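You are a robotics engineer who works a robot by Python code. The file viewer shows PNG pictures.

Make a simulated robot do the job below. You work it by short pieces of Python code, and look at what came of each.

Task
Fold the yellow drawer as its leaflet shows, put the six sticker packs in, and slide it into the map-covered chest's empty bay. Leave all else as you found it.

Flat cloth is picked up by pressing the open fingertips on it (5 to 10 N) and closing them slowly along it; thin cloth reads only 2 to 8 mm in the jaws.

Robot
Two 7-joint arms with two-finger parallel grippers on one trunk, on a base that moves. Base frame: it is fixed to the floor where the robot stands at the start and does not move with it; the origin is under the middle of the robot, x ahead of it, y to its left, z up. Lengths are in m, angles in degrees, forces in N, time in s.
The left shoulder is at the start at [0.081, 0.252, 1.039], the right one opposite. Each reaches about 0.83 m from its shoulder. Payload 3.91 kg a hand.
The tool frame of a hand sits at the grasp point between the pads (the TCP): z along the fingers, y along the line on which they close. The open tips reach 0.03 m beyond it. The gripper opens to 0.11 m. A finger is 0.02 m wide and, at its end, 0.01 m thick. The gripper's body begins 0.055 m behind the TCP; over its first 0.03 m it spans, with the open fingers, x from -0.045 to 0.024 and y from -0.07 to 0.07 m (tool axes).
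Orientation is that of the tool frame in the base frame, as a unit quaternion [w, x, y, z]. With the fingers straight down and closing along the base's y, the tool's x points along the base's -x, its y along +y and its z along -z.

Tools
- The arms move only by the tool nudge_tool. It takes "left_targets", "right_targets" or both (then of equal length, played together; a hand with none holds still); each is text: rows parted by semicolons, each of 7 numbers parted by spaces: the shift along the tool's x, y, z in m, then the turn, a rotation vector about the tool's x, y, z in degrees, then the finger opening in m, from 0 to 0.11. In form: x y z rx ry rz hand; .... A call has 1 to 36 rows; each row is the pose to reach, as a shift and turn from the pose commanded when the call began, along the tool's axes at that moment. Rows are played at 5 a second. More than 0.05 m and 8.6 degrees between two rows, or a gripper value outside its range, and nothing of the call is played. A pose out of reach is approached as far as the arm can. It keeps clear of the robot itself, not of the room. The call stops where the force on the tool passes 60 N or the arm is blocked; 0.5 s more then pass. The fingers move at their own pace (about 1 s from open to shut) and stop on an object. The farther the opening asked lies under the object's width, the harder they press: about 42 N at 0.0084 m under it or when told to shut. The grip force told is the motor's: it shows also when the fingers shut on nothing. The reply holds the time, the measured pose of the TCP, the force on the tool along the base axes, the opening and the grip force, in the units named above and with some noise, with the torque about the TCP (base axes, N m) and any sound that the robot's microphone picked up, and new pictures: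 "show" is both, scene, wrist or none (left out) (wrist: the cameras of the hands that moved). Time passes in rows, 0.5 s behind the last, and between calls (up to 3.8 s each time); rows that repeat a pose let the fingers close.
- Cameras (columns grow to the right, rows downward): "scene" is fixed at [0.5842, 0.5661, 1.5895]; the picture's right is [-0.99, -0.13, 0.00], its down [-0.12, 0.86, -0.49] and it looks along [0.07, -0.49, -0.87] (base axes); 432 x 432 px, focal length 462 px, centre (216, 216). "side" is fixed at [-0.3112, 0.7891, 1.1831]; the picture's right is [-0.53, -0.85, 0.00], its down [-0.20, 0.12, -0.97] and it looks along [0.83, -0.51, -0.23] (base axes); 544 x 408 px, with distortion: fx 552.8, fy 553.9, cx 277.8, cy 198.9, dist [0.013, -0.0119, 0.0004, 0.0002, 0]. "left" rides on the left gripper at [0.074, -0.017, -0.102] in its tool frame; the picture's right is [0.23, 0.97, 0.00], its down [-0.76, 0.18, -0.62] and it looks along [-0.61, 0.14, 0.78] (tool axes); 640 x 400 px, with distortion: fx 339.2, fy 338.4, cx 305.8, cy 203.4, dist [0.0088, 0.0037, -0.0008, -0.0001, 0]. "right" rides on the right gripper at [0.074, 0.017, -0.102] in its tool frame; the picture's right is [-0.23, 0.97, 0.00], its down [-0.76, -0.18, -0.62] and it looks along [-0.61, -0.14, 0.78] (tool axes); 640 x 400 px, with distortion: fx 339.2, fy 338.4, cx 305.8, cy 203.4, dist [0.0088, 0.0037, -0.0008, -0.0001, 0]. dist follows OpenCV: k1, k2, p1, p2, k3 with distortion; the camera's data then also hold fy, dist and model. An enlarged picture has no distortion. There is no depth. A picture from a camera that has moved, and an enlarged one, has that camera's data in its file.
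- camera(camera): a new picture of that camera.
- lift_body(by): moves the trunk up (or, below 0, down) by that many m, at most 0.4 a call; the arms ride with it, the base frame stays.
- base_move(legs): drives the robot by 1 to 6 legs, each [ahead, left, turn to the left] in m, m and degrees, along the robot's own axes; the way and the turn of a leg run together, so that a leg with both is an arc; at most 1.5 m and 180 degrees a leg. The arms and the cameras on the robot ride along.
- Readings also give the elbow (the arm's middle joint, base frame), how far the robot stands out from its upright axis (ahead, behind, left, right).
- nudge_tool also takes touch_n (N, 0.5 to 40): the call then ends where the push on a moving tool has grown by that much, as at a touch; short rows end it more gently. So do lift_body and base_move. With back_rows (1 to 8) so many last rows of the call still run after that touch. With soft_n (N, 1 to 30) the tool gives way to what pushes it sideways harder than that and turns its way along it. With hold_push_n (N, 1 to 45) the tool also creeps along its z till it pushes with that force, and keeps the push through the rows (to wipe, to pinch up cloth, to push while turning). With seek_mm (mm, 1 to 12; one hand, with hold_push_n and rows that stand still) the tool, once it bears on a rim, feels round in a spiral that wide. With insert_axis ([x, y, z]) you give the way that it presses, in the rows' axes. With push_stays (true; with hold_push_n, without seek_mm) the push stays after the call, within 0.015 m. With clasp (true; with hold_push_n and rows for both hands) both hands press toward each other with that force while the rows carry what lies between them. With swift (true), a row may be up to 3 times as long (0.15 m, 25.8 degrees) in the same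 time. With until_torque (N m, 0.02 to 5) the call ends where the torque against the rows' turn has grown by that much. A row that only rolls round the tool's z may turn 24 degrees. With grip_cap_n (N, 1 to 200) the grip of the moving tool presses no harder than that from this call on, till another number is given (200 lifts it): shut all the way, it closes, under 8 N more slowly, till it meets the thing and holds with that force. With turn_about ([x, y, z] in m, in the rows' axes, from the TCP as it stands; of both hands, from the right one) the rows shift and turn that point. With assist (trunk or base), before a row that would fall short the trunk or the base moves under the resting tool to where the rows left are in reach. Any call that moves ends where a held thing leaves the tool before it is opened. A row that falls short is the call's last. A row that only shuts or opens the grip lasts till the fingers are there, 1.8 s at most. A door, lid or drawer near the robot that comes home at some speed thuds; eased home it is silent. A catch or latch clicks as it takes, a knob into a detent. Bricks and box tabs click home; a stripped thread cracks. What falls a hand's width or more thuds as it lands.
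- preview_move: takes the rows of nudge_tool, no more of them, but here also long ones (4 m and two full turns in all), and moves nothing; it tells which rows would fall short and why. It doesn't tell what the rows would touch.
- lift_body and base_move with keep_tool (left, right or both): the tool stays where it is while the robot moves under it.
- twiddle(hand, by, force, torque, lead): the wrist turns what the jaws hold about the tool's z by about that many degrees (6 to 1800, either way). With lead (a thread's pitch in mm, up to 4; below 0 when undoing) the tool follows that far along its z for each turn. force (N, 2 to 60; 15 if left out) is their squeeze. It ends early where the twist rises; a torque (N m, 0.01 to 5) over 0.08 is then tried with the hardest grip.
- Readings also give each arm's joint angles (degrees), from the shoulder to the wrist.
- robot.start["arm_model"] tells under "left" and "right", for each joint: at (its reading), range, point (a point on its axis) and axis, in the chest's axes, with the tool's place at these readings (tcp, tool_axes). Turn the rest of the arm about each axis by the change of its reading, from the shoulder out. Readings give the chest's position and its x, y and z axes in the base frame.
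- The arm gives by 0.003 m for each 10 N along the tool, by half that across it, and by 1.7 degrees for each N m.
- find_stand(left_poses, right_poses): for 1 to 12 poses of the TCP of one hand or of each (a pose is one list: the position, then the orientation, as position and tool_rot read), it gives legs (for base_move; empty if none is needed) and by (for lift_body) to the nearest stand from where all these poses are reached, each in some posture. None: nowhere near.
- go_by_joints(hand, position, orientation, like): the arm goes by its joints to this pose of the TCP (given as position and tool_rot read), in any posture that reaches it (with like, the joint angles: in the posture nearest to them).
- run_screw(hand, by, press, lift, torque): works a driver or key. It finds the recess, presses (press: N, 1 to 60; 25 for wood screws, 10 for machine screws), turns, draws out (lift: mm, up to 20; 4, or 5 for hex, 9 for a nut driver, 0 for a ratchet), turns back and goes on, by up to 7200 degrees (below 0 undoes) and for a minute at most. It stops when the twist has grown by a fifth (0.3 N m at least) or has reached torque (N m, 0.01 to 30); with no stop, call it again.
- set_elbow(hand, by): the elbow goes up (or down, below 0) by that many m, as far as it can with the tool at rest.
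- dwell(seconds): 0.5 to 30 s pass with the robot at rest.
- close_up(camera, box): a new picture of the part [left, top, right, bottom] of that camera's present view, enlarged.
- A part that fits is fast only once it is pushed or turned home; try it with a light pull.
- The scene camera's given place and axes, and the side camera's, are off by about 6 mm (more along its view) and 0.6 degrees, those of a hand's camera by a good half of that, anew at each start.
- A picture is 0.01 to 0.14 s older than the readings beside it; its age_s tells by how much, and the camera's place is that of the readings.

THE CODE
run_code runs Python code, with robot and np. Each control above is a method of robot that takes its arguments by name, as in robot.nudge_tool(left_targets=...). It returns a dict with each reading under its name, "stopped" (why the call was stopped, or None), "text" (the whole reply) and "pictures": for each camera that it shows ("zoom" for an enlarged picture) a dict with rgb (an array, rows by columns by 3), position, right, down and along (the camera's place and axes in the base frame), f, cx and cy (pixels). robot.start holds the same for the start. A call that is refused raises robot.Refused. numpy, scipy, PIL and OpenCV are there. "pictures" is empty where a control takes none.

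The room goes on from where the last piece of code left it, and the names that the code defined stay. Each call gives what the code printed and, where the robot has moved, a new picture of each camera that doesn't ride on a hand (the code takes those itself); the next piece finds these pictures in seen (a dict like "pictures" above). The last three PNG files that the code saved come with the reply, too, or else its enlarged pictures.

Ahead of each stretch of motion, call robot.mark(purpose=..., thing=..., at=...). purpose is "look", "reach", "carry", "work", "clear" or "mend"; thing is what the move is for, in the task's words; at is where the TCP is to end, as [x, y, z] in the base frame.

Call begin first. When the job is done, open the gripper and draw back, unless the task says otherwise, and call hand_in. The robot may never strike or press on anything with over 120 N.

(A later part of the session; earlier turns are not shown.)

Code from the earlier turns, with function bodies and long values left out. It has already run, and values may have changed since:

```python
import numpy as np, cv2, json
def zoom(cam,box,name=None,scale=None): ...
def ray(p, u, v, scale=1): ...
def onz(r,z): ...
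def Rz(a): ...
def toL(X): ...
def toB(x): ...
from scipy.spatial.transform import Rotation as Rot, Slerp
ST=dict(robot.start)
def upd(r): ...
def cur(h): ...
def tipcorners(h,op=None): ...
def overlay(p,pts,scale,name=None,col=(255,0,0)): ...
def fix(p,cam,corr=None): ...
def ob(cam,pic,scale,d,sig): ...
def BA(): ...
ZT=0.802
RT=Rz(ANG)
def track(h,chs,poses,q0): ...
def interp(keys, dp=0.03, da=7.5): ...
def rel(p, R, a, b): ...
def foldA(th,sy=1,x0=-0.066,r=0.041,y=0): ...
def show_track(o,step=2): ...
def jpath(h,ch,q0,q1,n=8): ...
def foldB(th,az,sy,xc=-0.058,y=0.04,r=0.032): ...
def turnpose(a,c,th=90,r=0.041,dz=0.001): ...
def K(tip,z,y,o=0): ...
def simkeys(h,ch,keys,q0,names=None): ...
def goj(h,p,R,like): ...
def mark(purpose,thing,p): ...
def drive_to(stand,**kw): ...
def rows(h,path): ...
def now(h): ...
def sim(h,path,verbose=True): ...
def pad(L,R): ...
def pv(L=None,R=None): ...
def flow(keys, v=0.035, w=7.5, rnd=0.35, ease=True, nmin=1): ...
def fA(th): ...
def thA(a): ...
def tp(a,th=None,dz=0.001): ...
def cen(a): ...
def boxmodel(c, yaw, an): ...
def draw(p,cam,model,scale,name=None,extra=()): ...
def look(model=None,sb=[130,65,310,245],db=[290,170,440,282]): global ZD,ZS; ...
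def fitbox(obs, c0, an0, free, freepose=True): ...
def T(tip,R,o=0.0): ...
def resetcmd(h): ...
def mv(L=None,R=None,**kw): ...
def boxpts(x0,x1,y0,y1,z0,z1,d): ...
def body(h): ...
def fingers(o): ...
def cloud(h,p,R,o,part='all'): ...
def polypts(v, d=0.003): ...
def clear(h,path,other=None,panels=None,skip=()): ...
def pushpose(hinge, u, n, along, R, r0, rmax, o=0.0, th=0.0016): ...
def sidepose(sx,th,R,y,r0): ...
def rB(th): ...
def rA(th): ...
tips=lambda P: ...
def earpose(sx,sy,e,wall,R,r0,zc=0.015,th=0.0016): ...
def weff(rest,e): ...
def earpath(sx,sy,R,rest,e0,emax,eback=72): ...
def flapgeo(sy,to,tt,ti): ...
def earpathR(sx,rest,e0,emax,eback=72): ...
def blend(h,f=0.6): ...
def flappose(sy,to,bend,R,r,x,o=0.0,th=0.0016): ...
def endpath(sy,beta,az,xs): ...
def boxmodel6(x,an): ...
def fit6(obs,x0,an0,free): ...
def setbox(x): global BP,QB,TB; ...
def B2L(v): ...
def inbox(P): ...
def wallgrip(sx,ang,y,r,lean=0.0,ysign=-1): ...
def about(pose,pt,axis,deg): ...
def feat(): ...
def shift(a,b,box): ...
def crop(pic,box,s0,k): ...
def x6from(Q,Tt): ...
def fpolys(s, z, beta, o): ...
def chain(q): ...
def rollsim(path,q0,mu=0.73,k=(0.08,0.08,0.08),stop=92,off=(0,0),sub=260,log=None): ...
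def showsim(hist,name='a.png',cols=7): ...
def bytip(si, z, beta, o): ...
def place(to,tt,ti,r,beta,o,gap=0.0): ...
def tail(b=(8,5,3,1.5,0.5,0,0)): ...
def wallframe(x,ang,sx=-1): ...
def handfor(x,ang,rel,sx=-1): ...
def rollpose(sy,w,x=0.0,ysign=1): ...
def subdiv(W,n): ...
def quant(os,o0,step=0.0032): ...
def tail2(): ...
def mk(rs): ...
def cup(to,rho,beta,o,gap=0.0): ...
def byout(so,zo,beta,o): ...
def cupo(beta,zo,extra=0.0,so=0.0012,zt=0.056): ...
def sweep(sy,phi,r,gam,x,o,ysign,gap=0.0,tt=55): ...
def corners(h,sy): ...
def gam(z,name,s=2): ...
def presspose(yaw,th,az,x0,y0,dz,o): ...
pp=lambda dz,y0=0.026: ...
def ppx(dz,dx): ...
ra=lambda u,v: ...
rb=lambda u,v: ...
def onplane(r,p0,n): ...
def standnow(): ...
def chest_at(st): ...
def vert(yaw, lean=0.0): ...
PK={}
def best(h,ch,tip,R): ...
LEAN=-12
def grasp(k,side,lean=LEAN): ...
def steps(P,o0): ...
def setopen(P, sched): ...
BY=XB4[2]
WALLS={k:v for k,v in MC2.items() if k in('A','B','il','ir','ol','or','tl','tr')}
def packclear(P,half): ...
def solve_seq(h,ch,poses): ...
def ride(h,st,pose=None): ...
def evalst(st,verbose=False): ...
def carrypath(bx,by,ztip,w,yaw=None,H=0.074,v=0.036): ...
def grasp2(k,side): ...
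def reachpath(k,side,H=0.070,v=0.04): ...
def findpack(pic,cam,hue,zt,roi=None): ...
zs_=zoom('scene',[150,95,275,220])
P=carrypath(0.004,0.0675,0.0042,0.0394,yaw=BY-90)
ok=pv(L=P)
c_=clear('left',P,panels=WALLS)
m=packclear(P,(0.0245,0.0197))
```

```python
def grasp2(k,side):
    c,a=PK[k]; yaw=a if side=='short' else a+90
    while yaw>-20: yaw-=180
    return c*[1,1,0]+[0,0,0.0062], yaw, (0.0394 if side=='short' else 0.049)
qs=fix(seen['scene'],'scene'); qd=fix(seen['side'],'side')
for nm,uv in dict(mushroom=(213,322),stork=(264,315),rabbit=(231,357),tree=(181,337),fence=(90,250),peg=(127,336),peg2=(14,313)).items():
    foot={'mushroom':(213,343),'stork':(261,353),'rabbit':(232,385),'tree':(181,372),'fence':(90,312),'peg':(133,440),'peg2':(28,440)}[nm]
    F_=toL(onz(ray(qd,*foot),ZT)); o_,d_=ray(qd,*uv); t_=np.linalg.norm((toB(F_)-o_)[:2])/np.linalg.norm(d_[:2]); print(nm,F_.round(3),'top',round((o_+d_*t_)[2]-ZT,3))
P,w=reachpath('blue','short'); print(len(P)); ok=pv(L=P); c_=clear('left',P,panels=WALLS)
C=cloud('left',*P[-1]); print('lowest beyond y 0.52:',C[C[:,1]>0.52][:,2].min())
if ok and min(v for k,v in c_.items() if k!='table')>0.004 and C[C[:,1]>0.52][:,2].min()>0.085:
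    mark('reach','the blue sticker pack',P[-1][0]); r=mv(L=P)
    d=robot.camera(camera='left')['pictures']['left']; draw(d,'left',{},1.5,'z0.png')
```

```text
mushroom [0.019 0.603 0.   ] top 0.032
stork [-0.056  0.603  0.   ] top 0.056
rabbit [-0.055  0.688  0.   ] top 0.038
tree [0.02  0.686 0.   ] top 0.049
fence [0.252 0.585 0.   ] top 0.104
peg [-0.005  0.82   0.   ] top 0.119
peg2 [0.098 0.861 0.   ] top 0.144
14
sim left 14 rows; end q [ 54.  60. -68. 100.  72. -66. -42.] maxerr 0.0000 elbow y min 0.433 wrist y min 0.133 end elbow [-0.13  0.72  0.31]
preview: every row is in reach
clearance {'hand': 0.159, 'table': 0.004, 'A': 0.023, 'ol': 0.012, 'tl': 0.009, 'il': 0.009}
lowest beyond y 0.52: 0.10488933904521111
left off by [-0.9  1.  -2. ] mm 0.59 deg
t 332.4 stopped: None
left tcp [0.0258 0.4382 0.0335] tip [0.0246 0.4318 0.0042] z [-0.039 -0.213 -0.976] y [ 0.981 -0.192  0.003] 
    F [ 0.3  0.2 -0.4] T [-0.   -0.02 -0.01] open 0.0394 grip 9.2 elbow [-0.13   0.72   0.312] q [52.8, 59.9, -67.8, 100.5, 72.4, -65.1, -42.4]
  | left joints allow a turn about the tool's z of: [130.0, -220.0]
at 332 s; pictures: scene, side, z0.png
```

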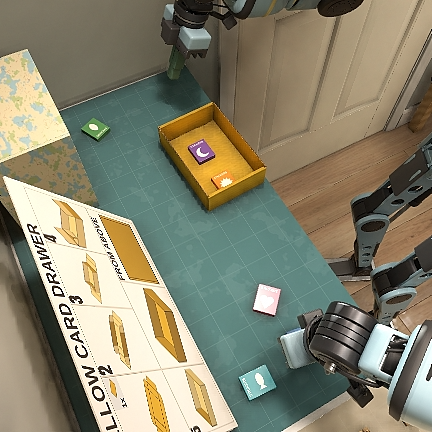

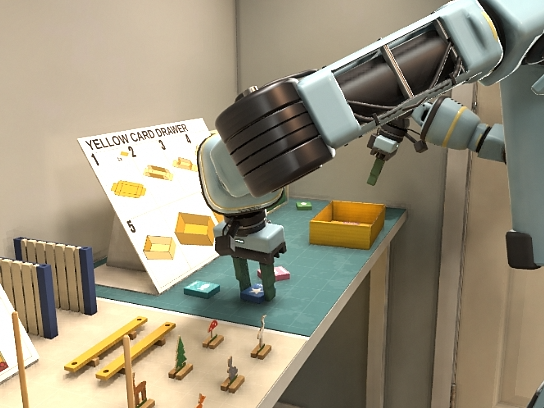

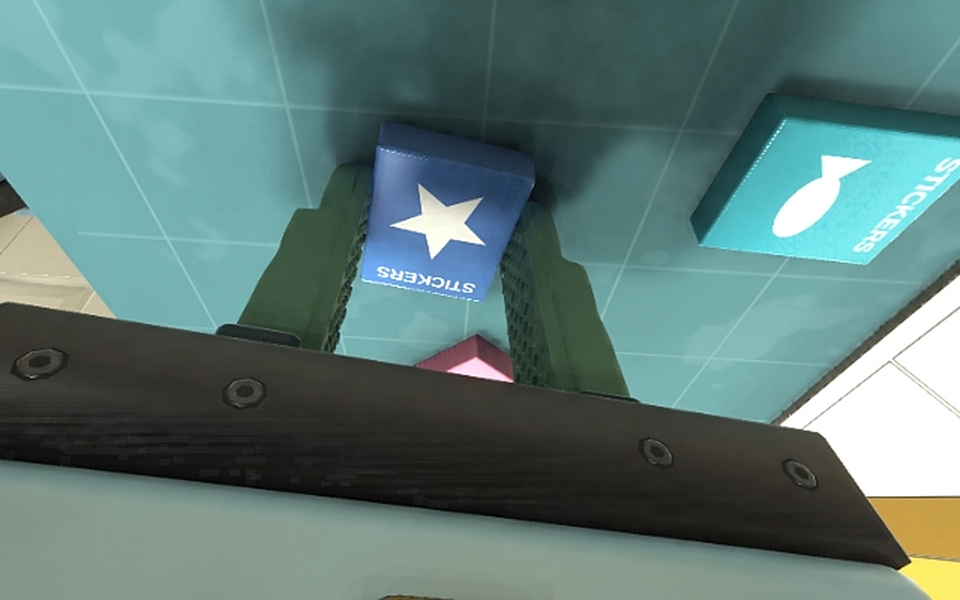

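```python
P=carrypath(0.004,0.066,0.018,0.0394,yaw=BY-90,H=0.077,v=0.04); ok=pv(L=P); c_=clear('left',P,panels=WALLS); m=packclear(P,(0.0245,0.0197))
if ok and m>0.0035 and min(v for k,v in c_.items() if k!='table')>0.004:
    mark('carry','the blue sticker pack, into the yellow drawer',P[-1][0]); r=mv(L=P)
    d=robot.camera(camera='left')['pictures']['left']; draw(d,'left',{},1.5,'z0.png')
```

```text
sim left 15 rows; end q [ 66.   8. -74.  71.  56. -76.  -6.] maxerr 0.0001 elbow y min 0.430 wrist y min 0.131 end elbow [-0.1   0.43  0.26]
preview: every row is in reach
clearance {'hand': 0.155, 'table': 0.009, 'A': 0.023, 'ol': 0.016, 'tl': 0.012, 'il': 0.012}
pack to walls 0.0025
at 332 s; pictures: scene, side
```

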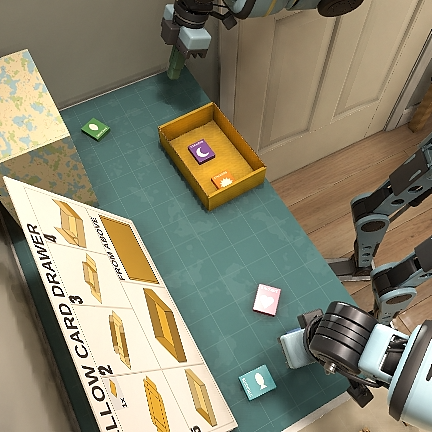

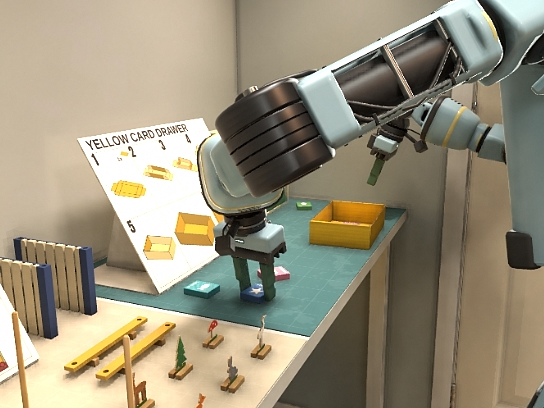

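```python
def carrypath(bx,by,ztip,w,yaw=None,H=0.078,v=0.04,inn=0.0):
    p0,R0,_=now('left'); t0=p0+0.03*R0[:,2]; Rp=vert(BY if yaw is None else yaw,LEAN); e=B2L([bx,by,0]); e[2]=ztip
    sl=lambda f: Slerp([0,1],Rot.from_matrix([R0,Rp]))(f).as_matrix()
    ab=np.r_[e[:2],H]+[0,-inn*0.3,0]; d=ab-t0; d[2]=0; D=np.linalg.norm(d); d/=D
    k=[now('left'),T(t0+[0,0,0.02]+0.003*d,R0),T(np.r_[(t0+0.04*d)[:2],0.055],sl(0.15)),T(np.r_[(t0+0.09*d)[:2],H],sl(0.09/D+0.05)),T(ab,Rp),T(np.r_[e[:2],0.052]+[0,-inn,0],Rp),T(e+[0,0,0.008],Rp)]
    P=flow(k,v=v,w=8,rnd=0.3); P=[(p,R,0.0) for p,R,o in P]+[T(e+[0,0,0.002],Rp,0.0),T(e,Rp,0.0),T(e,Rp,w+0.008)]
    return P
P=carrypath(0.004,0.066,0.018,0.0394,yaw=BY-90,H=0.082,inn=0.005); ok=pv(L=P); c_=clear('left',P,panels=WALLS); m=packclear(P,(0.0245,0.0197))
if ok and m>0.0035 and min(v for k,v in c_.items() if k!='table')>0.004:
    mark('carry','the blue sticker pack, into the yellow drawer',P[-1][0]); r=mv(L=P)
    d=robot.camera(camera='left')['pictures']['left']; draw(d,'left',{},1.5,'z0.png')
```

```text
sim left 16 rows; end q [ 66.   8. -74.  71.  56. -76.  -6.] maxerr 0.0001 elbow y min 0.429 wrist y min 0.128 end elbow [-0.1   0.43  0.26]
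preview: every row is in reach
clearance {'hand': 0.152, 'table': 0.009, 'A': 0.023, 'ol': 0.016, 'tl': 0.012, 'il': 0.012}
pack to walls 0.0055
left off by [ 1.5  0.8 -0.5] mm 0.15 deg
t 335.9 stopped: None
left tcp [-0.022   0.0924  0.0468] tip [-0.0218  0.0861  0.0175] z [ 0.008 -0.21  -0.978] y [ 0.999  0.047 -0.001] 
    F [-0.2 -0.5 -0.3] T [-0.02  0.    0.03] open 0.0474 grip 0.0 elbow [-0.094  0.429  0.261] q [65.8, 7.7, -74.1, 71.1, 55.7, -75.7, -6.2]
  | left joints allow a turn about the tool's z of: [170.0, -200.0]
at 336 s; pictures: scene, side, z0.png
```

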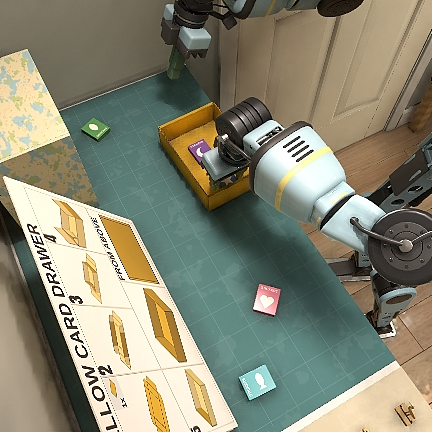

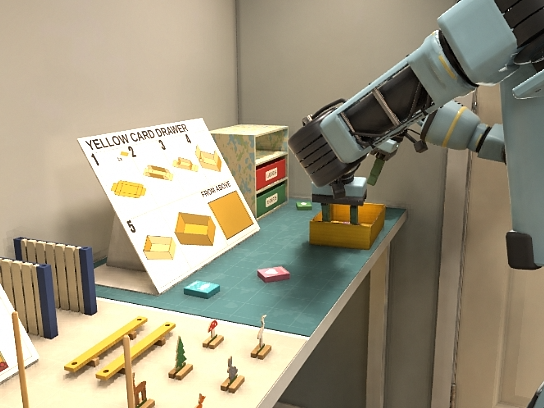

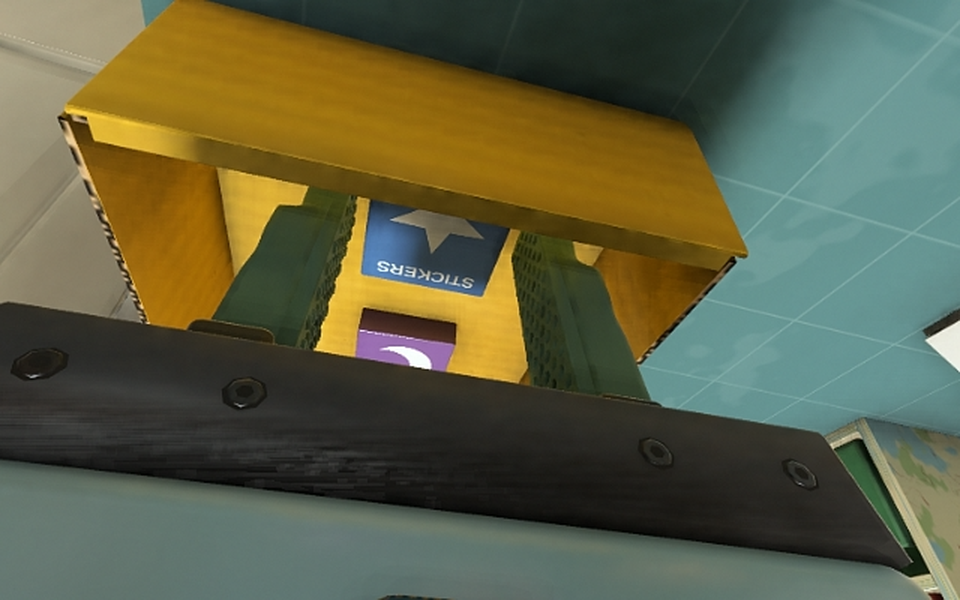

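```python
P,w=reachpath('teal','long'); print(len(P)); ok=pv(L=P); c_=clear('left',P,panels=WALLS)
C=cloud('left',*P[-1]); print('lowest beyond y 0.52:',C[C[:,1]>0.52][:,2].min(),'leaflet gap',(0.185+0.58*C[:,2]-C[:,0]).min())
if ok and min(v for k,v in c_.items() if k!='table')>0.004 and C[C[:,1]>0.52][:,2].min()>0.085 and (0.185+0.58*C[:,2]-C[:,0]).min()>0.012:
    mark('reach','the teal sticker pack',P[-1][0]); r=mv(L=P)
    d=robot.camera(camera='left')['pictures']['left']; draw(d,'left',{},1.5,'z0.png')
    zs_=zoom('scene',[150,95,275,220]); draw(zs_,'scene',WALLS,2.2,'z1.png')
    print('purple',findpack(zs_,'scene',(125,160),0.0125),'blue',findpack(zs_,'scene',(104,120),0.0236))
```

```text
15
sim left 15 rows; end q [ 58.  52. -64.  78.  77. -69. -52.] maxerr 0.0000 elbow y min 0.433 wrist y min 0.132 end elbow [-0.1   0.68  0.3 ]
preview: every row is in reach
clearance {'hand': 0.157, 'table': 0.004, 'A': 0.023, 'ol': 0.016, 'tl': 0.011, 'il': 0.011}
lowest beyond y 0.52: 0.10488933904521111 leaflet gap 0.03830095542461831
left off by [-3.3  1.  -3.5] mm 0.57 deg
t 340.5 stopped: None
left tcp [0.12   0.4559 0.032 ] tip [0.1194 0.4495 0.0027] z [-0.019 -0.215 -0.976] y [ 0.998 -0.066 -0.005] 
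    F [ 0.2 -0.8  0.3] T [ 0.02 -0.    0.01] open 0.0497 grip 8.7 elbow [-0.105  0.686  0.308] q [58.6, 52.5, -65.4, 77.7, 78.4, -67.7, -52.4]
  | left joints allow a turn about the tool's z of: [120.0, -230.0]
purple (array([-0.0135, -0.0534,  0.0129]), array([ 0.0254, -0.0043,  0.0129])) blue (array([-0.015 ,  0.0413,  0.024 ]), array([0.024 , 0.0794, 0.024 ]))
at 341 s; pictures: scene, side, z0.png, z1.png
```

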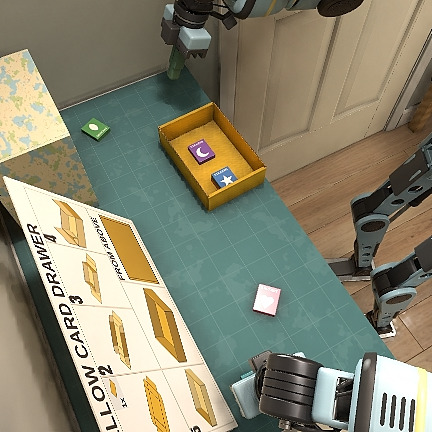

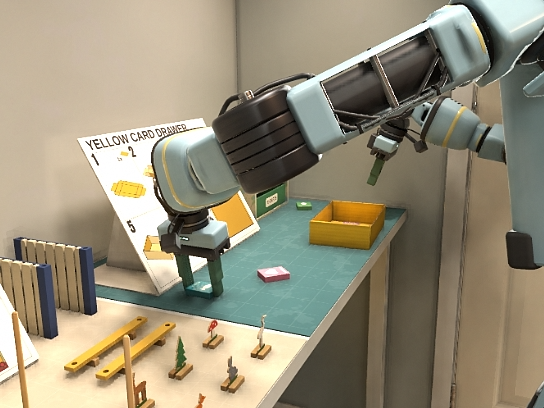

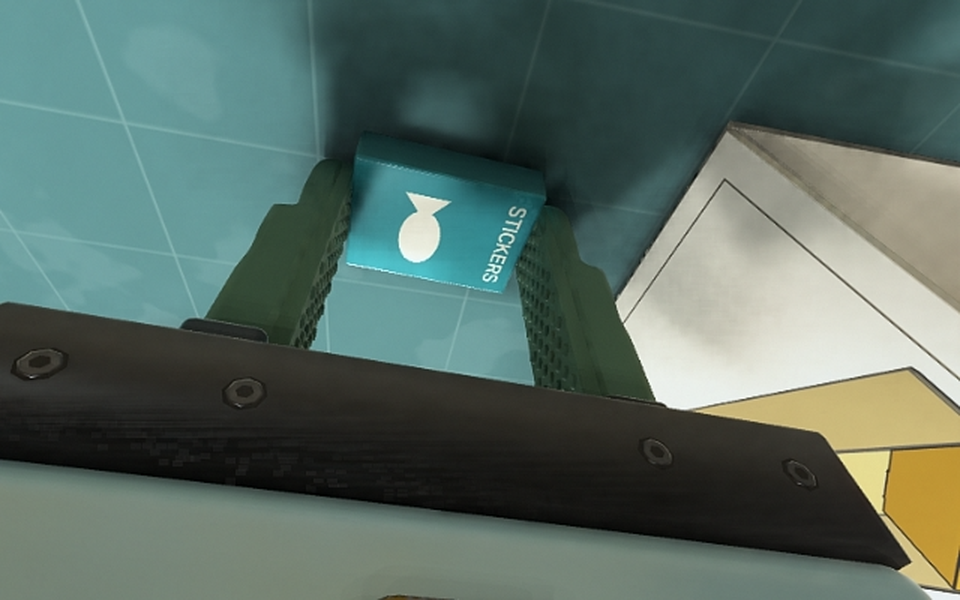

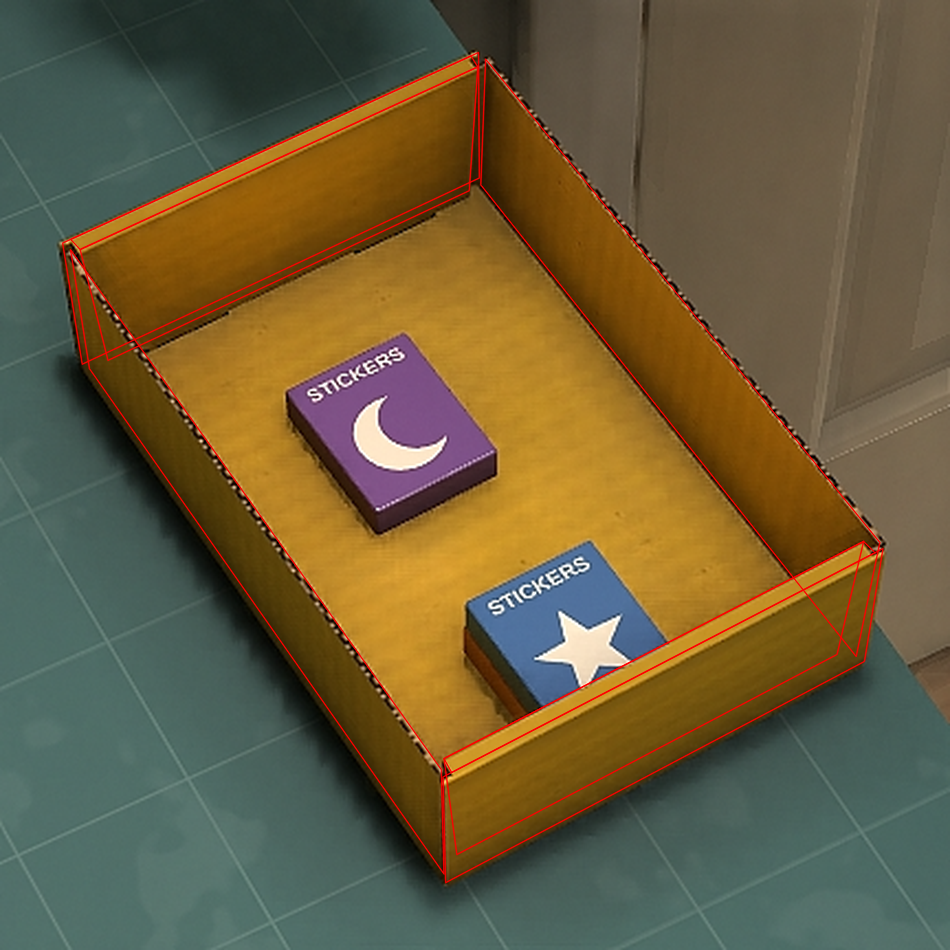

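```python
P=carrypath(0.004,0.0185,0.0058,0.0497,yaw=BY-90,H=0.078); ok=pv(L=P); c_=clear('left',P,panels=WALLS); m=packclear(P,(0.0197,0.0248))
if ok and m>0.0035 and min(v for k,v in c_.items() if k!='table')>0.004:
    mark('carry','the teal sticker pack, into the yellow drawer',P[-1][0]); r=mv(L=P)
    d=robot.camera(camera='left')['pictures']['left']; draw(d,'left',{},1.5,'z0.png')
```

```text
sim left 18 rows; end q [ 68.  -3. -76.  55.  57. -71. -10.] maxerr 0.0001 elbow y min 0.374 wrist y min 0.084 end elbow [-0.11  0.37  0.28]
preview: every row is in reach
clearance {'hand': 0.107, 'table': 0.004, 'A': 0.018, 'B': 0.027, 'ol': 0.022, 'tl': 0.022, 'il': 0.022}
pack to walls 0.0181
left off by [ 0.5 -0.8  0.2] mm 0.55 deg
t 344.4 stopped: None
left tcp [-0.0208  0.0434  0.0353] tip [-0.0206  0.037   0.006 ] z [ 0.007 -0.213 -0.977] y [ 0.999  0.053 -0.005] 
    F [ 0.3 -1.  -0.1] T [0.   0.04 0.  ] open 0.0576 grip 0.1 elbow [-0.116  0.376  0.274] q [67.3, -2.7, -74.3, 54.6, 56.1, -71.6, -10.7]
  | left joints allow a turn about the tool's z of: [160.0, -200.0]
at 344 s; pictures: scene, side, z0.png
```

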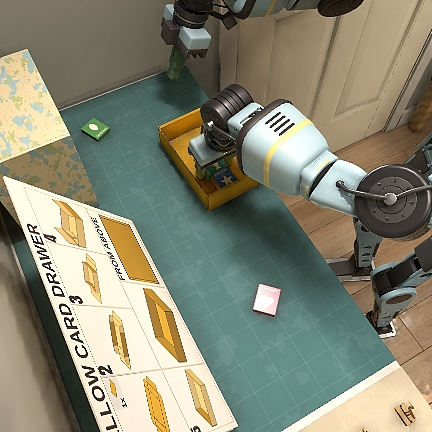

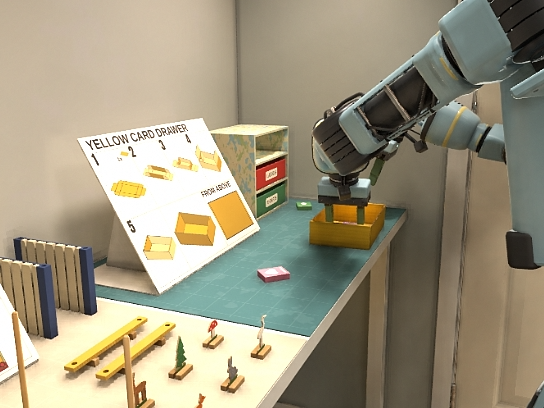

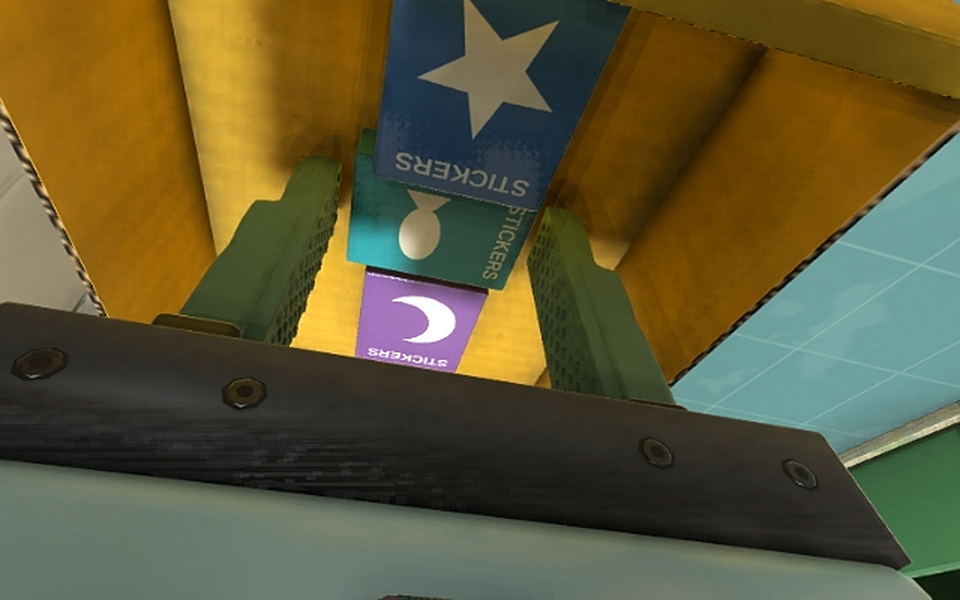

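```python
P,w=reachpath('pink','long'); print(len(P)); ok=pv(L=P); c_=clear('left',P,panels=WALLS)
if ok and min(v for k,v in c_.items() if k!='table')>0.004:
    mark('reach','the pink sticker pack',P[-1][0]); r=mv(L=P)
    d=robot.camera(camera='left')['pictures']['left']; draw(d,'left',{},1.5,'z0.png')
    zs_=zoom('scene',[150,95,275,220]); draw(zs_,'scene',{},2.2,'z1.png')
    p_,R_=cur('left'); t_=p_+0.03*R_[:,2]; off=(PK['pink'][0]-t_)[:2]@(R_[:2,0]/np.linalg.norm(R_[:2,0])); print('offset along tool x',off,'tip z',t_[2])
    if 0.047<ST['left_opening']<0.052 and abs(off)<0.004:
        P=carrypath(0.004,0.0178-off,t_[2]+0.0016+0.0111+0.0012,0.0497,yaw=BY-90,H=0.078); ok=pv(L=P); c_=clear('left',P,panels=WALLS); m=packclear(P,(0.0197,0.0248))
        if ok and m>0.0035 and min(v for k,v in c_.items() if k!='table')>0.004:
            mark('carry','the pink sticker pack, into the yellow drawer',P[-1][0]); r=mv(L=P)
            d=robot.camera(camera='left')['pictures']['left']; draw(d,'left',{},1.5,'z2.png')
```

```text
13
sim left 13 rows; end q [ 52.  44. -64. 101.  50. -75.  29.] maxerr 0.0000 elbow y min 0.378 wrist y min 0.084 end elbow [-0.11  0.65  0.26]
preview: every row is in reach
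clearance {'hand': 0.111, 'table': 0.004, 'A': 0.018, 'B': 0.027, 'ol': 0.017, 'tl': 0.017, 'il': 0.017}
left off by [ 0.8 -1.1 -1.9] mm 0.66 deg
t 348.4 stopped: None
left tcp [0.0317 0.3399 0.0336] tip [0.0362 0.3353 0.0043] z [ 0.151 -0.154 -0.976] y [ 0.698  0.716 -0.005] 
    F [ 0.5 -0.1 -0.2] T [ 0.02 -0.02  0.03] open 0.0497 grip 8.5 elbow [-0.113  0.651  0.267] q [52.9, 44.9, -66.1, 100.9, 50.5, -73.2, 29.6]
  | left joints allow a turn about the tool's z of: [220.0, -200.0]
offset along tool x 0.0015465078592688702 tip z 0.004305521104460745
sim left 14 rows; end q [ 69.  -2. -76.  56.  58. -73. -10.] maxerr 0.0001 elbow y min 0.374 wrist y min 0.081 end elbow [-0.11  0.37  0.28]
preview: every row is in reach
clearance {'hand': 0.106, 'table': 0.009, 'A': 0.018, 'B': 0.027, 'ol': 0.022, 'tl': 0.022, 'il': 0.022}
pack to walls 0.0181
left off by [-0.5  0.6  1.2] mm 0.42 deg
t 351.5 stopped: None
left tcp [-0.0217  0.0426  0.0487] tip [-0.0213  0.0362  0.0194] z [ 0.011 -0.213 -0.977] y [ 0.999  0.052 -0.   ] 
    F [-0.2 -0.2  0.5] T [0.02 0.01 0.  ] open 0.0573 grip 0.0 elbow [-0.113  0.377  0.277] q [68.3, -2.2, -74.2, 56.4, 56.4, -73.0, -9.8]
  | left joints allow a turn about the tool's z of: [160.0, -200.0]
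at 352 s; pictures: scene, side, z0.png, z1.png, z2.png
```

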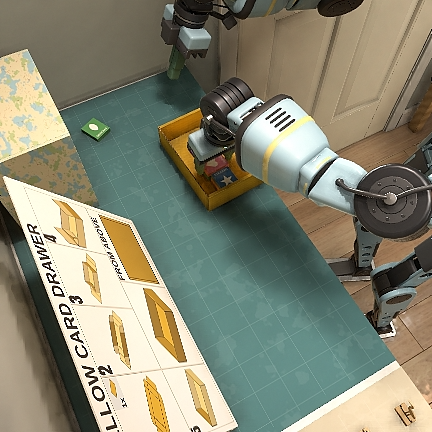

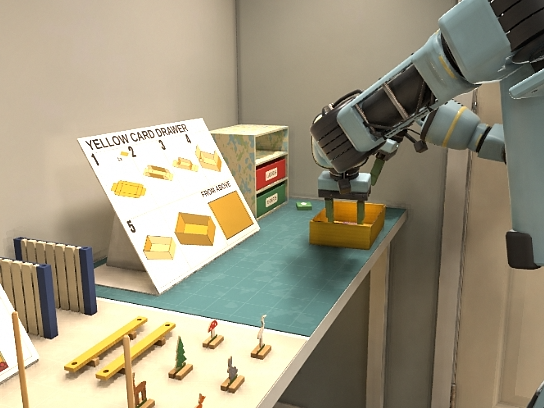

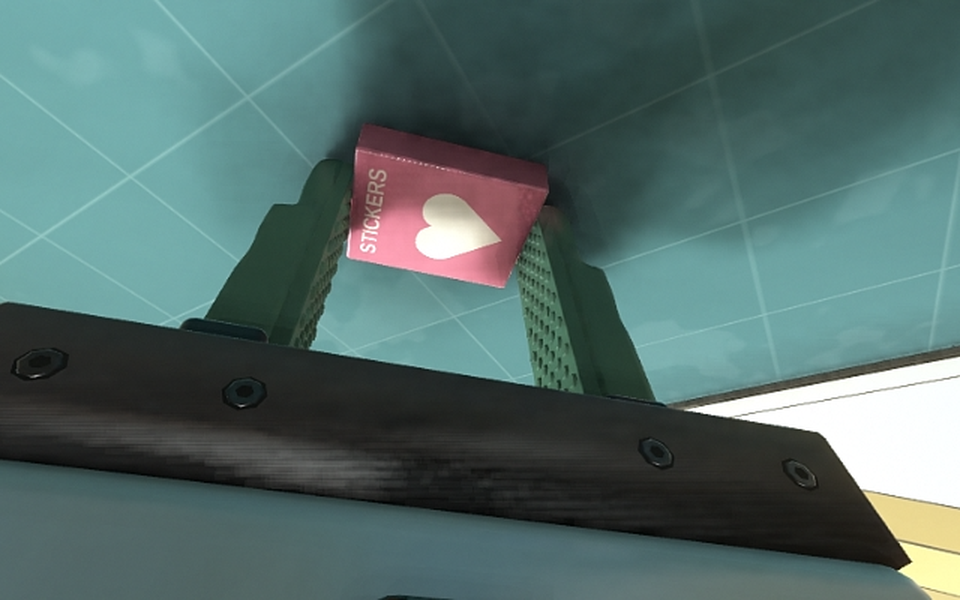

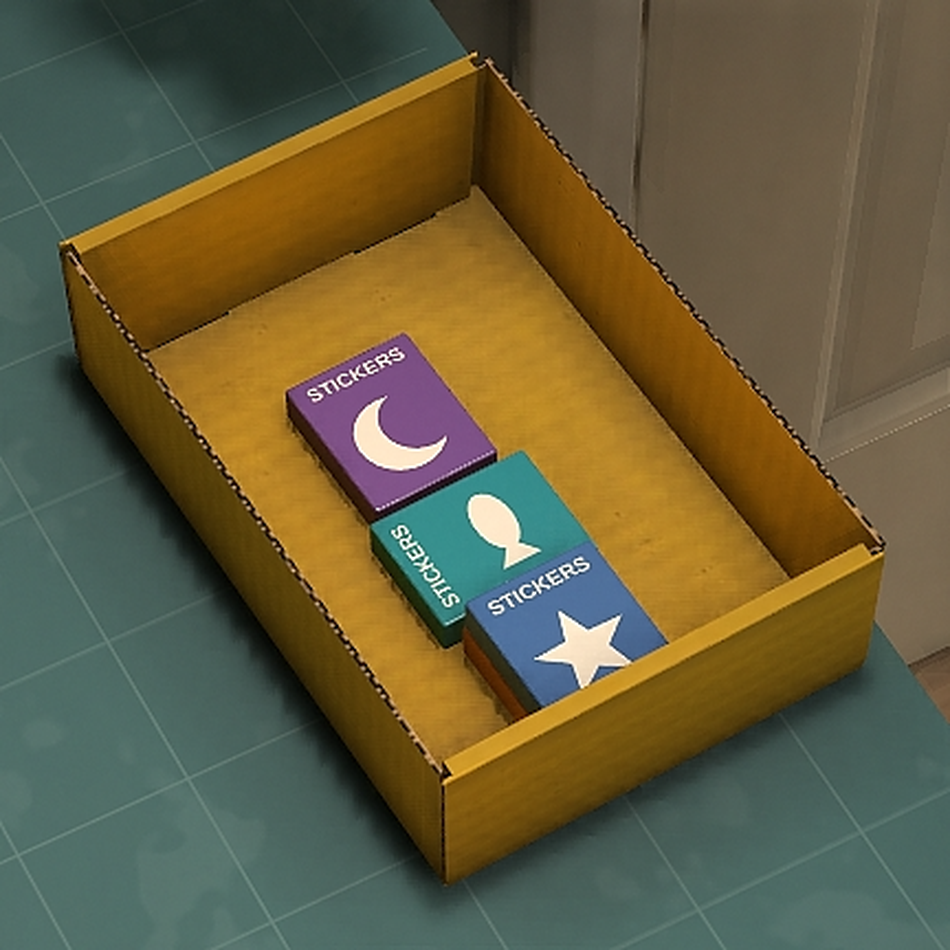

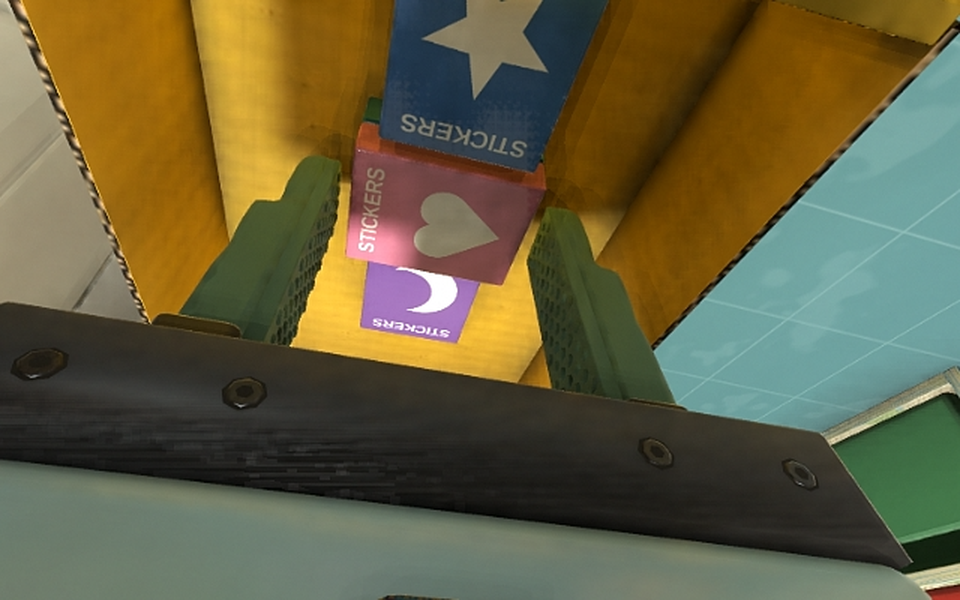

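```python
S=lambda bx,by,z: np.r_[B2L([bx,by,0])[:2],z]
def boxsurf(x0,x1,y0,y1,z0,z1):
    return {'f':np.array([[x0,y0,z0],[x0,y1,z0],[x0,y1,z1],[x0,y0,z1]]),'t':np.array([[x0,y0,z1],[x0,y1,z1],[x1,y1,z1],[x1,y0,z1]]),'s':np.array([[x0,y1,z0],[x1,y1,z0],[x1,y1,z1],[x0,y1,z1]])}
CHEST={'c'+k:v for k,v in boxsurf(0.2215,0.365,-0.2185,0.006,0,0.2205).items()}
gc,ga=PK['green']; gd=np.array([-np.cos(np.radians(ga)),-np.sin(np.radians(ga)),0]); GT=gc*[1,1,0]+0.008*gd+[0,0,0.0075]
for ln in (-25,-30,-35,-40):
    C=cloud('right',*T(GT,vert(ga,ln),0.056)); print(ln,'x max',C[:,0].max().round(4),'y min',C[:,1].min().round(3),'z min',C[:,2].min().round(4))
def evalR(st,yp,yb,lb):
    ch=chest_at(st)
    Q=[T(GT+[-0.02,0.02,0.05],vert(ga,-33)),T(GT,vert(ga,-33)),T(S(0.05,-0.12,0.08),vert((yp+ga)/2,-33)),T(S(0,-0.042,0.08),vert(yp,-33)),T(S(0,-0.042,0.02),vert(yp,-33)),T(S(-0.01,-0.042,0.07),vert(yp,-33)),
       T(S(-0.066,0,0.07),vert(yb+3,lb)),T(S(-0.066,0,0.025),vert(yb+3,lb)),T([-0.07,0.0,0.06],vert(yb+3,lb)),T([0.03,-0.08,0.175],vert(yb,lb)),T([0.195,-0.106,0.174],vert(yb,lb))]
    path=interp([ride('right',st)]+Q,0.04,12); o=track('right',[ch]*len(path),[(p,R) for p,R,_ in path],ST['right_joint angles']); q=np.array([x[0] for x in o]); el=np.array([x[2][3] for x in o])
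    print(st,(yp,yb,lb),'err %.3f q2min %d q4 %d..%d q6min %d q7 %d..%d elbow y %.2f z %.2f'%(max(x[1] for x in o),q[:,1].min(),q[:,3].min(),q[:,3].max(),q[:,5].min(),q[:,6].min(),q[:,6].max(),el[:,1].min(),el[:,2].min()),ride('right',st)[0].round(2)); return Q
for st in [(-0.38,0.27,-10),(-0.38,0.30,-5),(-0.36,0.30,-10),(-0.36,0.30,-15),(-0.34,0.33,-15),(-0.38,0.27,0)]:
    for a in ((3,-90,0),(3,-90,10),(3,90,0),(3,90,-15)): Q=evalR(st,*a)
```

```text
-25 x max 0.2101 y min -0.193 z min 0.0033
-30 x max 0.2067 y min -0.193 z min 0.0025
-35 x max 0.2034 y min -0.193 z min 0.0018
-40 x max 0.2002 y min -0.192 z min 0.0011
(-0.38, 0.27, -10) (3, -90, 0) err 0.045 q2min -23 q4 41..130 q6min -115 q7 4..63 elbow y -0.14 z 0.12 [ 0.13 -0.09  0.11]
(-0.38, 0.27, -10) (3, -90, 10) err 0.000 q2min 7 q4 34..130 q6min -115 q7 4..119 elbow y -0.20 z 0.12 [ 0.13 -0.09  0.11]
(-0.38, 0.27, -10) (3, 90, 0) err 0.000 q2min 7 q4 41..130 q6min -114 q7 -85..63 elbow y -0.21 z 0.14 [ 0.13 -0.09  0.11]
(-0.38, 0.27, -10) (3, 90, -15) err 0.000 q2min 7 q4 29..130 q6min -106 q7 -94..63 elbow y -0.22 z 0.14 [ 0.13 -0.09  0.11]
(-0.38, 0.3, -5) (3, -90, 0) err 0.000 q2min 13 q4 50..133 q6min -115 q7 4..125 elbow y -0.20 z 0.12 [ 0.16 -0.01  0.11]
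(-0.38, 0.3, -5) (3, -90, 10) err 0.000 q2min 13 q4 44..132 q6min -115 q7 4..115 elbow y -0.19 z 0.12 [ 0.16 -0.01  0.11]
(-0.38, 0.3, -5) (3, 90, 0) err 0.000 q2min 13 q4 50..132 q6min -112 q7 -84..61 elbow y -0.20 z 0.14 [ 0.16 -0.01  0.11]
(-0.38, 0.3, -5) (3, 90, -15) err 0.000 q2min 13 q4 39..132 q6min -105 q7 -92..61 elbow y -0.22 z 0.14 [ 0.16 -0.01  0.11]
(-0.36, 0.3, -10) (3, -90, 0) err 0.000 q2min 10 q4 49..133 q6min -115 q7 3..124 elbow y -0.19 z 0.12 [ 0.15 -0.06  0.11]
(-0.36, 0.3, -10) (3, -90, 10) err 0.000 q2min 10 q4 42..132 q6min -115 q7 3..115 elbow y -0.19 z 0.12 [ 0.15 -0.06  0.11]
(-0.36, 0.3, -10) (3, 90, 0) err 0.000 q2min 10 q4 49..132 q6min -113 q7 -85..60 elbow y -0.20 z 0.14 [ 0.15 -0.06  0.11]
(-0.36, 0.3, -10) (3, 90, -15) err 0.000 q2min 10 q4 37..132 q6min -106 q7 -93..60 elbow y -0.21 z 0.14 [ 0.15 -0.06  0.11]
(-0.36, 0.3, -15) (3, -90, 0) err 0.000 q2min 5 q4 34..129 q6min -115 q7 5..122 elbow y -0.18 z 0.12 [ 0.12 -0.1   0.11]
(-0.36, 0.3, -15) (3, -90, 10) err 0.000 q2min 5 q4 21..128 q6min -115 q7 5..113 elbow y -0.17 z 0.12 [ 0.12 -0.1   0.11]
(-0.36, 0.3, -15) (3, 90, 0) err 0.000 q2min 5 q4 34..128 q6min -113 q7 -90..60 elbow y -0.18 z 0.14 [ 0.12 -0.1   0.11]
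(-0.36, 0.3, -15) (3, 90, -15) err 0.003 q2min 5 q4 9..128 q6min -107 q7 -105..60 elbow y -0.20 z 0.14 [ 0.12 -0.1   0.11]
(-0.34, 0.33, -15) (3, -90, 0) err 0.000 q2min 9 q4 42..131 q6min -115 q7 4..118 elbow y -0.17 z 0.12 [ 0.14 -0.07  0.11]
(-0.34, 0.33, -15) (3, -90, 10) err 0.000 q2min 9 q4 32..130 q6min -115 q7 4..110 elbow y -0.16 z 0.12 [ 0.14 -0.07  0.11]
(-0.34, 0.33, -15) (3, 90, 0) err 0.000 q2min 9 q4 42..129 q6min -113 q7 -90..57 elbow y -0.17 z 0.14 [ 0.14 -0.07  0.11]
(-0.34, 0.33, -15) (3, 90, -15) err 0.000 q2min 9 q4 24..129 q6min -107 q7 -102..57 elbow y -0.18 z 0.14 [ 0.14 -0.07  0.11]
(-0.38, 0.27, 0) (3, -90, 0) err 0.000 q2min 13 q4 63..137 q6min -115 q7 3..132 elbow y -0.23 z 0.12 [0.19 0.01 0.11]
(-0.38, 0.27, 0) (3, -90, 10) err 0.000 q2min 13 q4 59..137 q6min -115 q7 3..121 elbow y -0.22 z 0.12 [0.19 0.01 0.11]
(-0.38, 0.27, 0) (3, 90, 0) err 0.000 q2min 14 q4 63..137 q6min -112 q7 -76..63 elbow y -0.24 z 0.14 [0.19 0.01 0.11]
(-0.38, 0.27, 0) (3, 90, -15) err 0.000 q2min 14 q4 56..137 q6min -104 q7 -82..63 elbow y -0.26 z 0.14 [0.19 0.01 0.11]
at 352 s; pictures: none, as the robot has not moved
```

```python
GL=-28
def evalR(st,lb,by=0.012):
    ch=chest_at(st); yp=BY-90
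    Q=[T(GT+[-0.02,0.02,0.05],vert(ga,GL)),T(GT,vert(ga,GL)),T(S(0.09,-0.14,0.075),vert(-70,GL)),T(S(0.005,-0.026,0.08),vert(yp,GL)),T(S(0.005,-0.026,0.02),vert(yp,GL)),T(S(0,-0.02,0.07),vert(yp,GL)),
       T(S(-0.066,by,0.07),vert(yp,lb)),T(S(-0.066,by,0.025),vert(yp,lb)),T([-0.06,0.015,0.06],vert(yp,lb)),T([0.04,-0.08,0.175],vert(-90,lb)),T([0.195,-0.106+by,0.174],vert(-90,lb))]
    path=interp([ride('right',st)]+Q,0.04,12); o=track('right',[ch]*len(path),[(p,R) for p,R,_ in path],ST['right_joint angles']); q=np.array([x[0] for x in o]); el=np.array([x[2][3] for x in o])
    print(st,lb,'err %.3f q2min %d q4 %d..%d q6min %d q7 %d..%d elbow y %.2f..%.2f z %.2f'%(max(x[1] for x in o),q[:,1].min(),q[:,3].min(),q[:,3].max(),q[:,5].min(),q[:,6].min(),q[:,6].max(),el[:,1].min(),el[:,1].max(),el[:,2].min()),ride('right',st)[0].round(2)); return Q
for st in [(-0.36,0.33,-12),(-0.35,0.34,-12),(-0.37,0.34,-8),(-0.38,0.33,-5),(-0.36,0.37,-10),(-0.34,0.36,-15)]:
    for lb in (0,12,20): Q=evalR(st,lb)
qd=fix(seen['side'],'side'); s=standnow()
for uv in ((506,240),(510,267),(500,100)):
    o_,d_=ray(qd,*uv); o_=toL(o_); d_=RT.T@d_; n=Rz(s[2])@[0,1,0]
    for off in (0,0.1):
        t_=((np.r_[s[:2],0]+off*n-o_)@n)/(d_@n); X=o_+d_*t_; print(uv,off,X.round(3),'ahead',((X-np.r_[s[:2],0])@(Rz(s[2])@[1,0,0])).round(3))
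qs=fix(seen['scene'],'scene')
for uv,zz in (((325,265),-0.72),((375,330),-0.75)): print(toL(onz(ray(qs,*uv),ZT+zz)).round(3))
```

```text
(-0.36, 0.33, -12) 0 err 0.106 q2min -23 q4 40..126 q6min -115 q7 3..71 elbow y -0.06..0.19 z 0.13 [ 0.14 -0.05  0.11]
(-0.36, 0.33, -12) 12 err 0.144 q2min -23 q4 28..123 q6min -115 q7 3..71 elbow y -0.06..0.19 z 0.13 [ 0.14 -0.05  0.11]
(-0.36, 0.33, -12) 20 err 0.156 q2min -23 q4 7..119 q6min -115 q7 3..71 elbow y -0.06..0.19 z 0.13 [ 0.14 -0.05  0.11]
(-0.35, 0.34, -12) 0 err 0.107 q2min -23 q4 45..128 q6min -115 q7 3..70 elbow y -0.05..0.20 z 0.12 [ 0.15 -0.04  0.11]
(-0.35, 0.34, -12) 12 err 0.144 q2min -23 q4 33..124 q6min -115 q7 3..70 elbow y -0.05..0.20 z 0.12 [ 0.15 -0.04  0.11]
(-0.35, 0.34, -12) 20 err 0.140 q2min -23 q4 17..121 q6min -115 q7 3..70 elbow y -0.05..0.20 z 0.12 [ 0.15 -0.04  0.11]
(-0.37, 0.34, -8) 0 err 0.101 q2min -23 q4 44..127 q6min -115 q7 3..70 elbow y -0.04..0.20 z 0.12 [ 0.16 -0.    0.11]
(-0.37, 0.34, -8) 12 err 0.141 q2min -23 q4 32..122 q6min -115 q7 3..70 elbow y -0.04..0.20 z 0.12 [ 0.16 -0.    0.11]
(-0.37, 0.34, -8) 20 err 0.143 q2min -23 q4 10..120 q6min -115 q7 3..70 elbow y -0.05..0.19 z 0.12 [ 0.16 -0.    0.11]
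(-0.38, 0.33, -5) 0 err 0.102 q2min -23 q4 47..128 q6min -115 q7 3..70 elbow y -0.04..0.19 z 0.12 [0.16 0.02 0.11]
(-0.38, 0.33, -5) 12 err 0.137 q2min -23 q4 38..123 q6min -115 q7 3..70 elbow y -0.04..0.19 z 0.12 [0.16 0.02 0.11]
(-0.38, 0.33, -5) 20 err 0.139 q2min -23 q4 27..121 q6min -115 q7 3..70 elbow y -0.04..0.19 z 0.12 [0.16 0.02 0.11]
(-0.36, 0.37, -10) 0 err 0.091 q2min -23 q4 38..125 q6min -115 q7 2..68 elbow y -0.02..0.23 z 0.12 [0.15 0.01 0.11]
(-0.36, 0.37, -10) 12 err 0.090 q2min -23 q4 17..122 q6min -115 q7 2..68 elbow y -0.02..0.22 z 0.12 [0.15 0.01 0.11]
(-0.36, 0.37, -10) 20 err 0.088 q2min -23 q4 27..118 q6min -115 q7 2..68 elbow y -0.04..0.21 z 0.12 [0.15 0.01 0.11]
(-0.34, 0.36, -15) 0 err 0.103 q2min -23 q4 38..126 q6min -115 q7 4..69 elbow y -0.04..0.22 z 0.12 [ 0.14 -0.04  0.11]
(-0.34, 0.36, -15) 12 err 0.148 q2min -23 q4 19..121 q6min -115 q7 4..69 elbow y -0.04..0.21 z 0.12 [ 0.14 -0.04  0.11]
(-0.34, 0.36, -15) 20 err 0.149 q2min -23 q4 25..119 q6min -115 q7 4..69 elbow y -0.04..0.21 z 0.12 [ 0.14 -0.04  0.11]
(506, 240) 0 [-0.359  0.249  0.093] ahead 0.118
(506, 240) 0.1 [-0.357  0.356  0.125] ahead 0.08
(510, 267) 0 [-0.369  0.253  0.047] ahead 0.107
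(510, 267) 0.1 [-0.366  0.36   0.084] ahead 0.07
(500, 100) 0 [-0.329  0.237  0.328] ahead 0.15
(500, 100) 0.1 [-0.33   0.345  0.334] ahead 0.108
[-0.411  0.147 -0.72 ]
[-0.433  0.415 -0.75 ]
at 352 s; pictures: none, as the robot has not moved
```

```python
def evalR(st,yp,yb,lb,by=0.012):
    ch=chest_at(st)
    Q=[T(GT+[-0.02,0.02,0.05],vert(ga,GL)),T(GT,vert(ga,GL)),T(S(0.09,-0.14,0.075),vert(-45,GL)),T(S(-0.002,-0.042,0.08),vert(yp,GL)),T(S(-0.002,-0.042,0.02),vert(yp,GL)),T(S(-0.01,-0.042,0.07),vert(yp,GL)),
       T(S(-0.066,by,0.07),vert(yb+3,lb)),T(S(-0.066,by,0.025),vert(yb+3,lb)),T([-0.06,0.015,0.06],vert(yb+3,lb)),T([0.04,-0.08,0.175],vert(yb,lb)),T([0.195,-0.106+by,0.174],vert(yb,lb))]
    path=interp([ride('right',st)]+Q,0.04,12); o=track('right',[ch]*len(path),[(p,R) for p,R,_ in path],ST['right_joint angles']); q=np.array([x[0] for x in o]); el=np.array([x[2][3] for x in o]); i=el[:,1].argmin()
    print(st,yb,lb,'err %.3f q2min %d q4 %d..%d q6min %d q7 %d..%d'%(max(x[1] for x in o),q[:,1].min(),q[:,3].min(),q[:,3].max(),q[:,5].min(),q[:,6].min(),q[:,6].max()),'elbow',el[i].round(2),'at tip',(path[i][0]+0.03*path[i][1][:,2]).round(2),'ymax %.2f'%el[:,1].max(),ride('right',st)[0].round(2)); return Q
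for st in [(-0.36,0.33,-12),(-0.37,0.34,-8),(-0.36,0.37,-10),(-0.34,0.36,-15),(-0.34,0.40,-10),(-0.37,0.38,-3)]:
    for a in ((3,90,0),(3,90,-8),(3,-90,10)): Q=evalR(st,*a)
```

```text
(-0.36, 0.33, -12) 90 0 err 0.000 q2min 11 q4 40..127 q6min -114 q7 -90..55 elbow [-0.25 -0.16  0.27] at tip [ 0.02 -0.06  0.15] ymax -0.02 [ 0.14 -0.05  0.11]
(-0.36, 0.33, -12) 90 -8 err 0.000 q2min 11 q4 33..127 q6min -111 q7 -95..55 elbow [-0.26 -0.17  0.27] at tip [ 0.02 -0.06  0.15] ymax -0.02 [ 0.14 -0.05  0.11]
(-0.36, 0.33, -12) -90 10 err 0.000 q2min 11 q4 31..127 q6min -115 q7 3..112 elbow [-0.24 -0.15  0.27] at tip [ 0.04 -0.08  0.18] ymax -0.02 [ 0.14 -0.05  0.11]
(-0.37, 0.34, -8) 90 0 err 0.000 q2min 14 q4 44..128 q6min -113 q7 -90..55 elbow [-0.25 -0.16  0.27] at tip [ 0.02 -0.06  0.15] ymax -0.02 [ 0.16 -0.    0.11]
(-0.37, 0.34, -8) 90 -8 err 0.000 q2min 14 q4 37..128 q6min -110 q7 -94..55 elbow [-0.26 -0.17  0.27] at tip [ 0.02 -0.06  0.15] ymax -0.02 [ 0.16 -0.    0.11]
(-0.37, 0.34, -8) -90 10 err 0.000 q2min 14 q4 35..128 q6min -115 q7 3..111 elbow [-0.24 -0.15  0.27] at tip [ 0.04 -0.08  0.18] ymax -0.02 [ 0.16 -0.    0.11]
(-0.36, 0.37, -10) 90 0 err 0.000 q2min 15 q4 38..125 q6min -112 q7 -95..52 elbow [-0.26 -0.14  0.28] at tip [ 0.02 -0.06  0.15] ymax -0.00 [0.15 0.01 0.11]
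(-0.36, 0.37, -10) 90 -8 err 0.000 q2min 15 q4 27..125 q6min -110 q7 -101..52 elbow [-0.36 -0.14  0.24] at tip [-0.09  0.03  0.07] ymax -0.00 [0.15 0.01 0.11]
(-0.36, 0.37, -10) -90 10 err 0.000 q2min 15 q4 24..126 q6min -115 q7 2..106 elbow [-0.24 -0.13  0.27] at tip [ 0.04 -0.08  0.18] ymax 0.01 [0.15 0.01 0.11]
(-0.34, 0.36, -15) 90 0 err 0.000 q2min 11 q4 38..126 q6min -113 q7 -94..52 elbow [-0.26 -0.14  0.27] at tip [ 0.02 -0.06  0.15] ymax -0.00 [ 0.14 -0.04  0.11]
(-0.34, 0.36, -15) 90 -8 err 0.000 q2min 11 q4 28..126 q6min -111 q7 -100..52 elbow [-0.27 -0.14  0.27] at tip [ 0.02 -0.06  0.15] ymax -0.00 [ 0.14 -0.04  0.11]
(-0.34, 0.36, -15) -90 10 err 0.000 q2min 11 q4 25..126 q6min -115 q7 4..107 elbow [-0.24 -0.13  0.27] at tip [ 0.04 -0.08  0.18] ymax 0.00 [ 0.14 -0.04  0.11]
(-0.34, 0.4, -10) 90 0 err 0.000 q2min 18 q4 43..126 q6min -111 q7 -96..49 elbow [-0.36 -0.13  0.26] at tip [-0.09  0.03  0.07] ymax 0.01 [0.17 0.04 0.11]
(-0.34, 0.4, -10) 90 -8 err 0.000 q2min 18 q4 33..125 q6min -110 q7 -102..49 elbow [-0.37 -0.13  0.26] at tip [-0.09  0.03  0.07] ymax 0.01 [0.17 0.04 0.11]
(-0.34, 0.4, -10) -90 10 err 0.000 q2min 18 q4 30..127 q6min -115 q7 0..101 elbow [-0.25 -0.11  0.27] at tip [ 0.04 -0.08  0.18] ymax 0.02 [0.17 0.04 0.11]
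(-0.37, 0.38, -3) 90 0 err 0.000 q2min 20 q4 48..128 q6min -110 q7 -92..52 elbow [-0.35 -0.15  0.26] at tip [-0.08  0.02  0.07] ymax 0.01 [0.18 0.09 0.11]
(-0.37, 0.38, -3) 90 -8 err 0.000 q2min 20 q4 41..128 q6min -108 q7 -97..52 elbow [-0.35 -0.16  0.27] at tip [-0.09  0.03  0.07] ymax 0.01 [0.18 0.09 0.11]
(-0.37, 0.38, -3) -90 10 err 0.000 q2min 20 q4 39..129 q6min -115 q7 3..105 elbow [-0.24 -0.13  0.27] at tip [ 0.04 -0.08  0.18] ymax 0.01 [0.18 0.09 0.11]
at 352 s; pictures: none, as the robot has not moved
```

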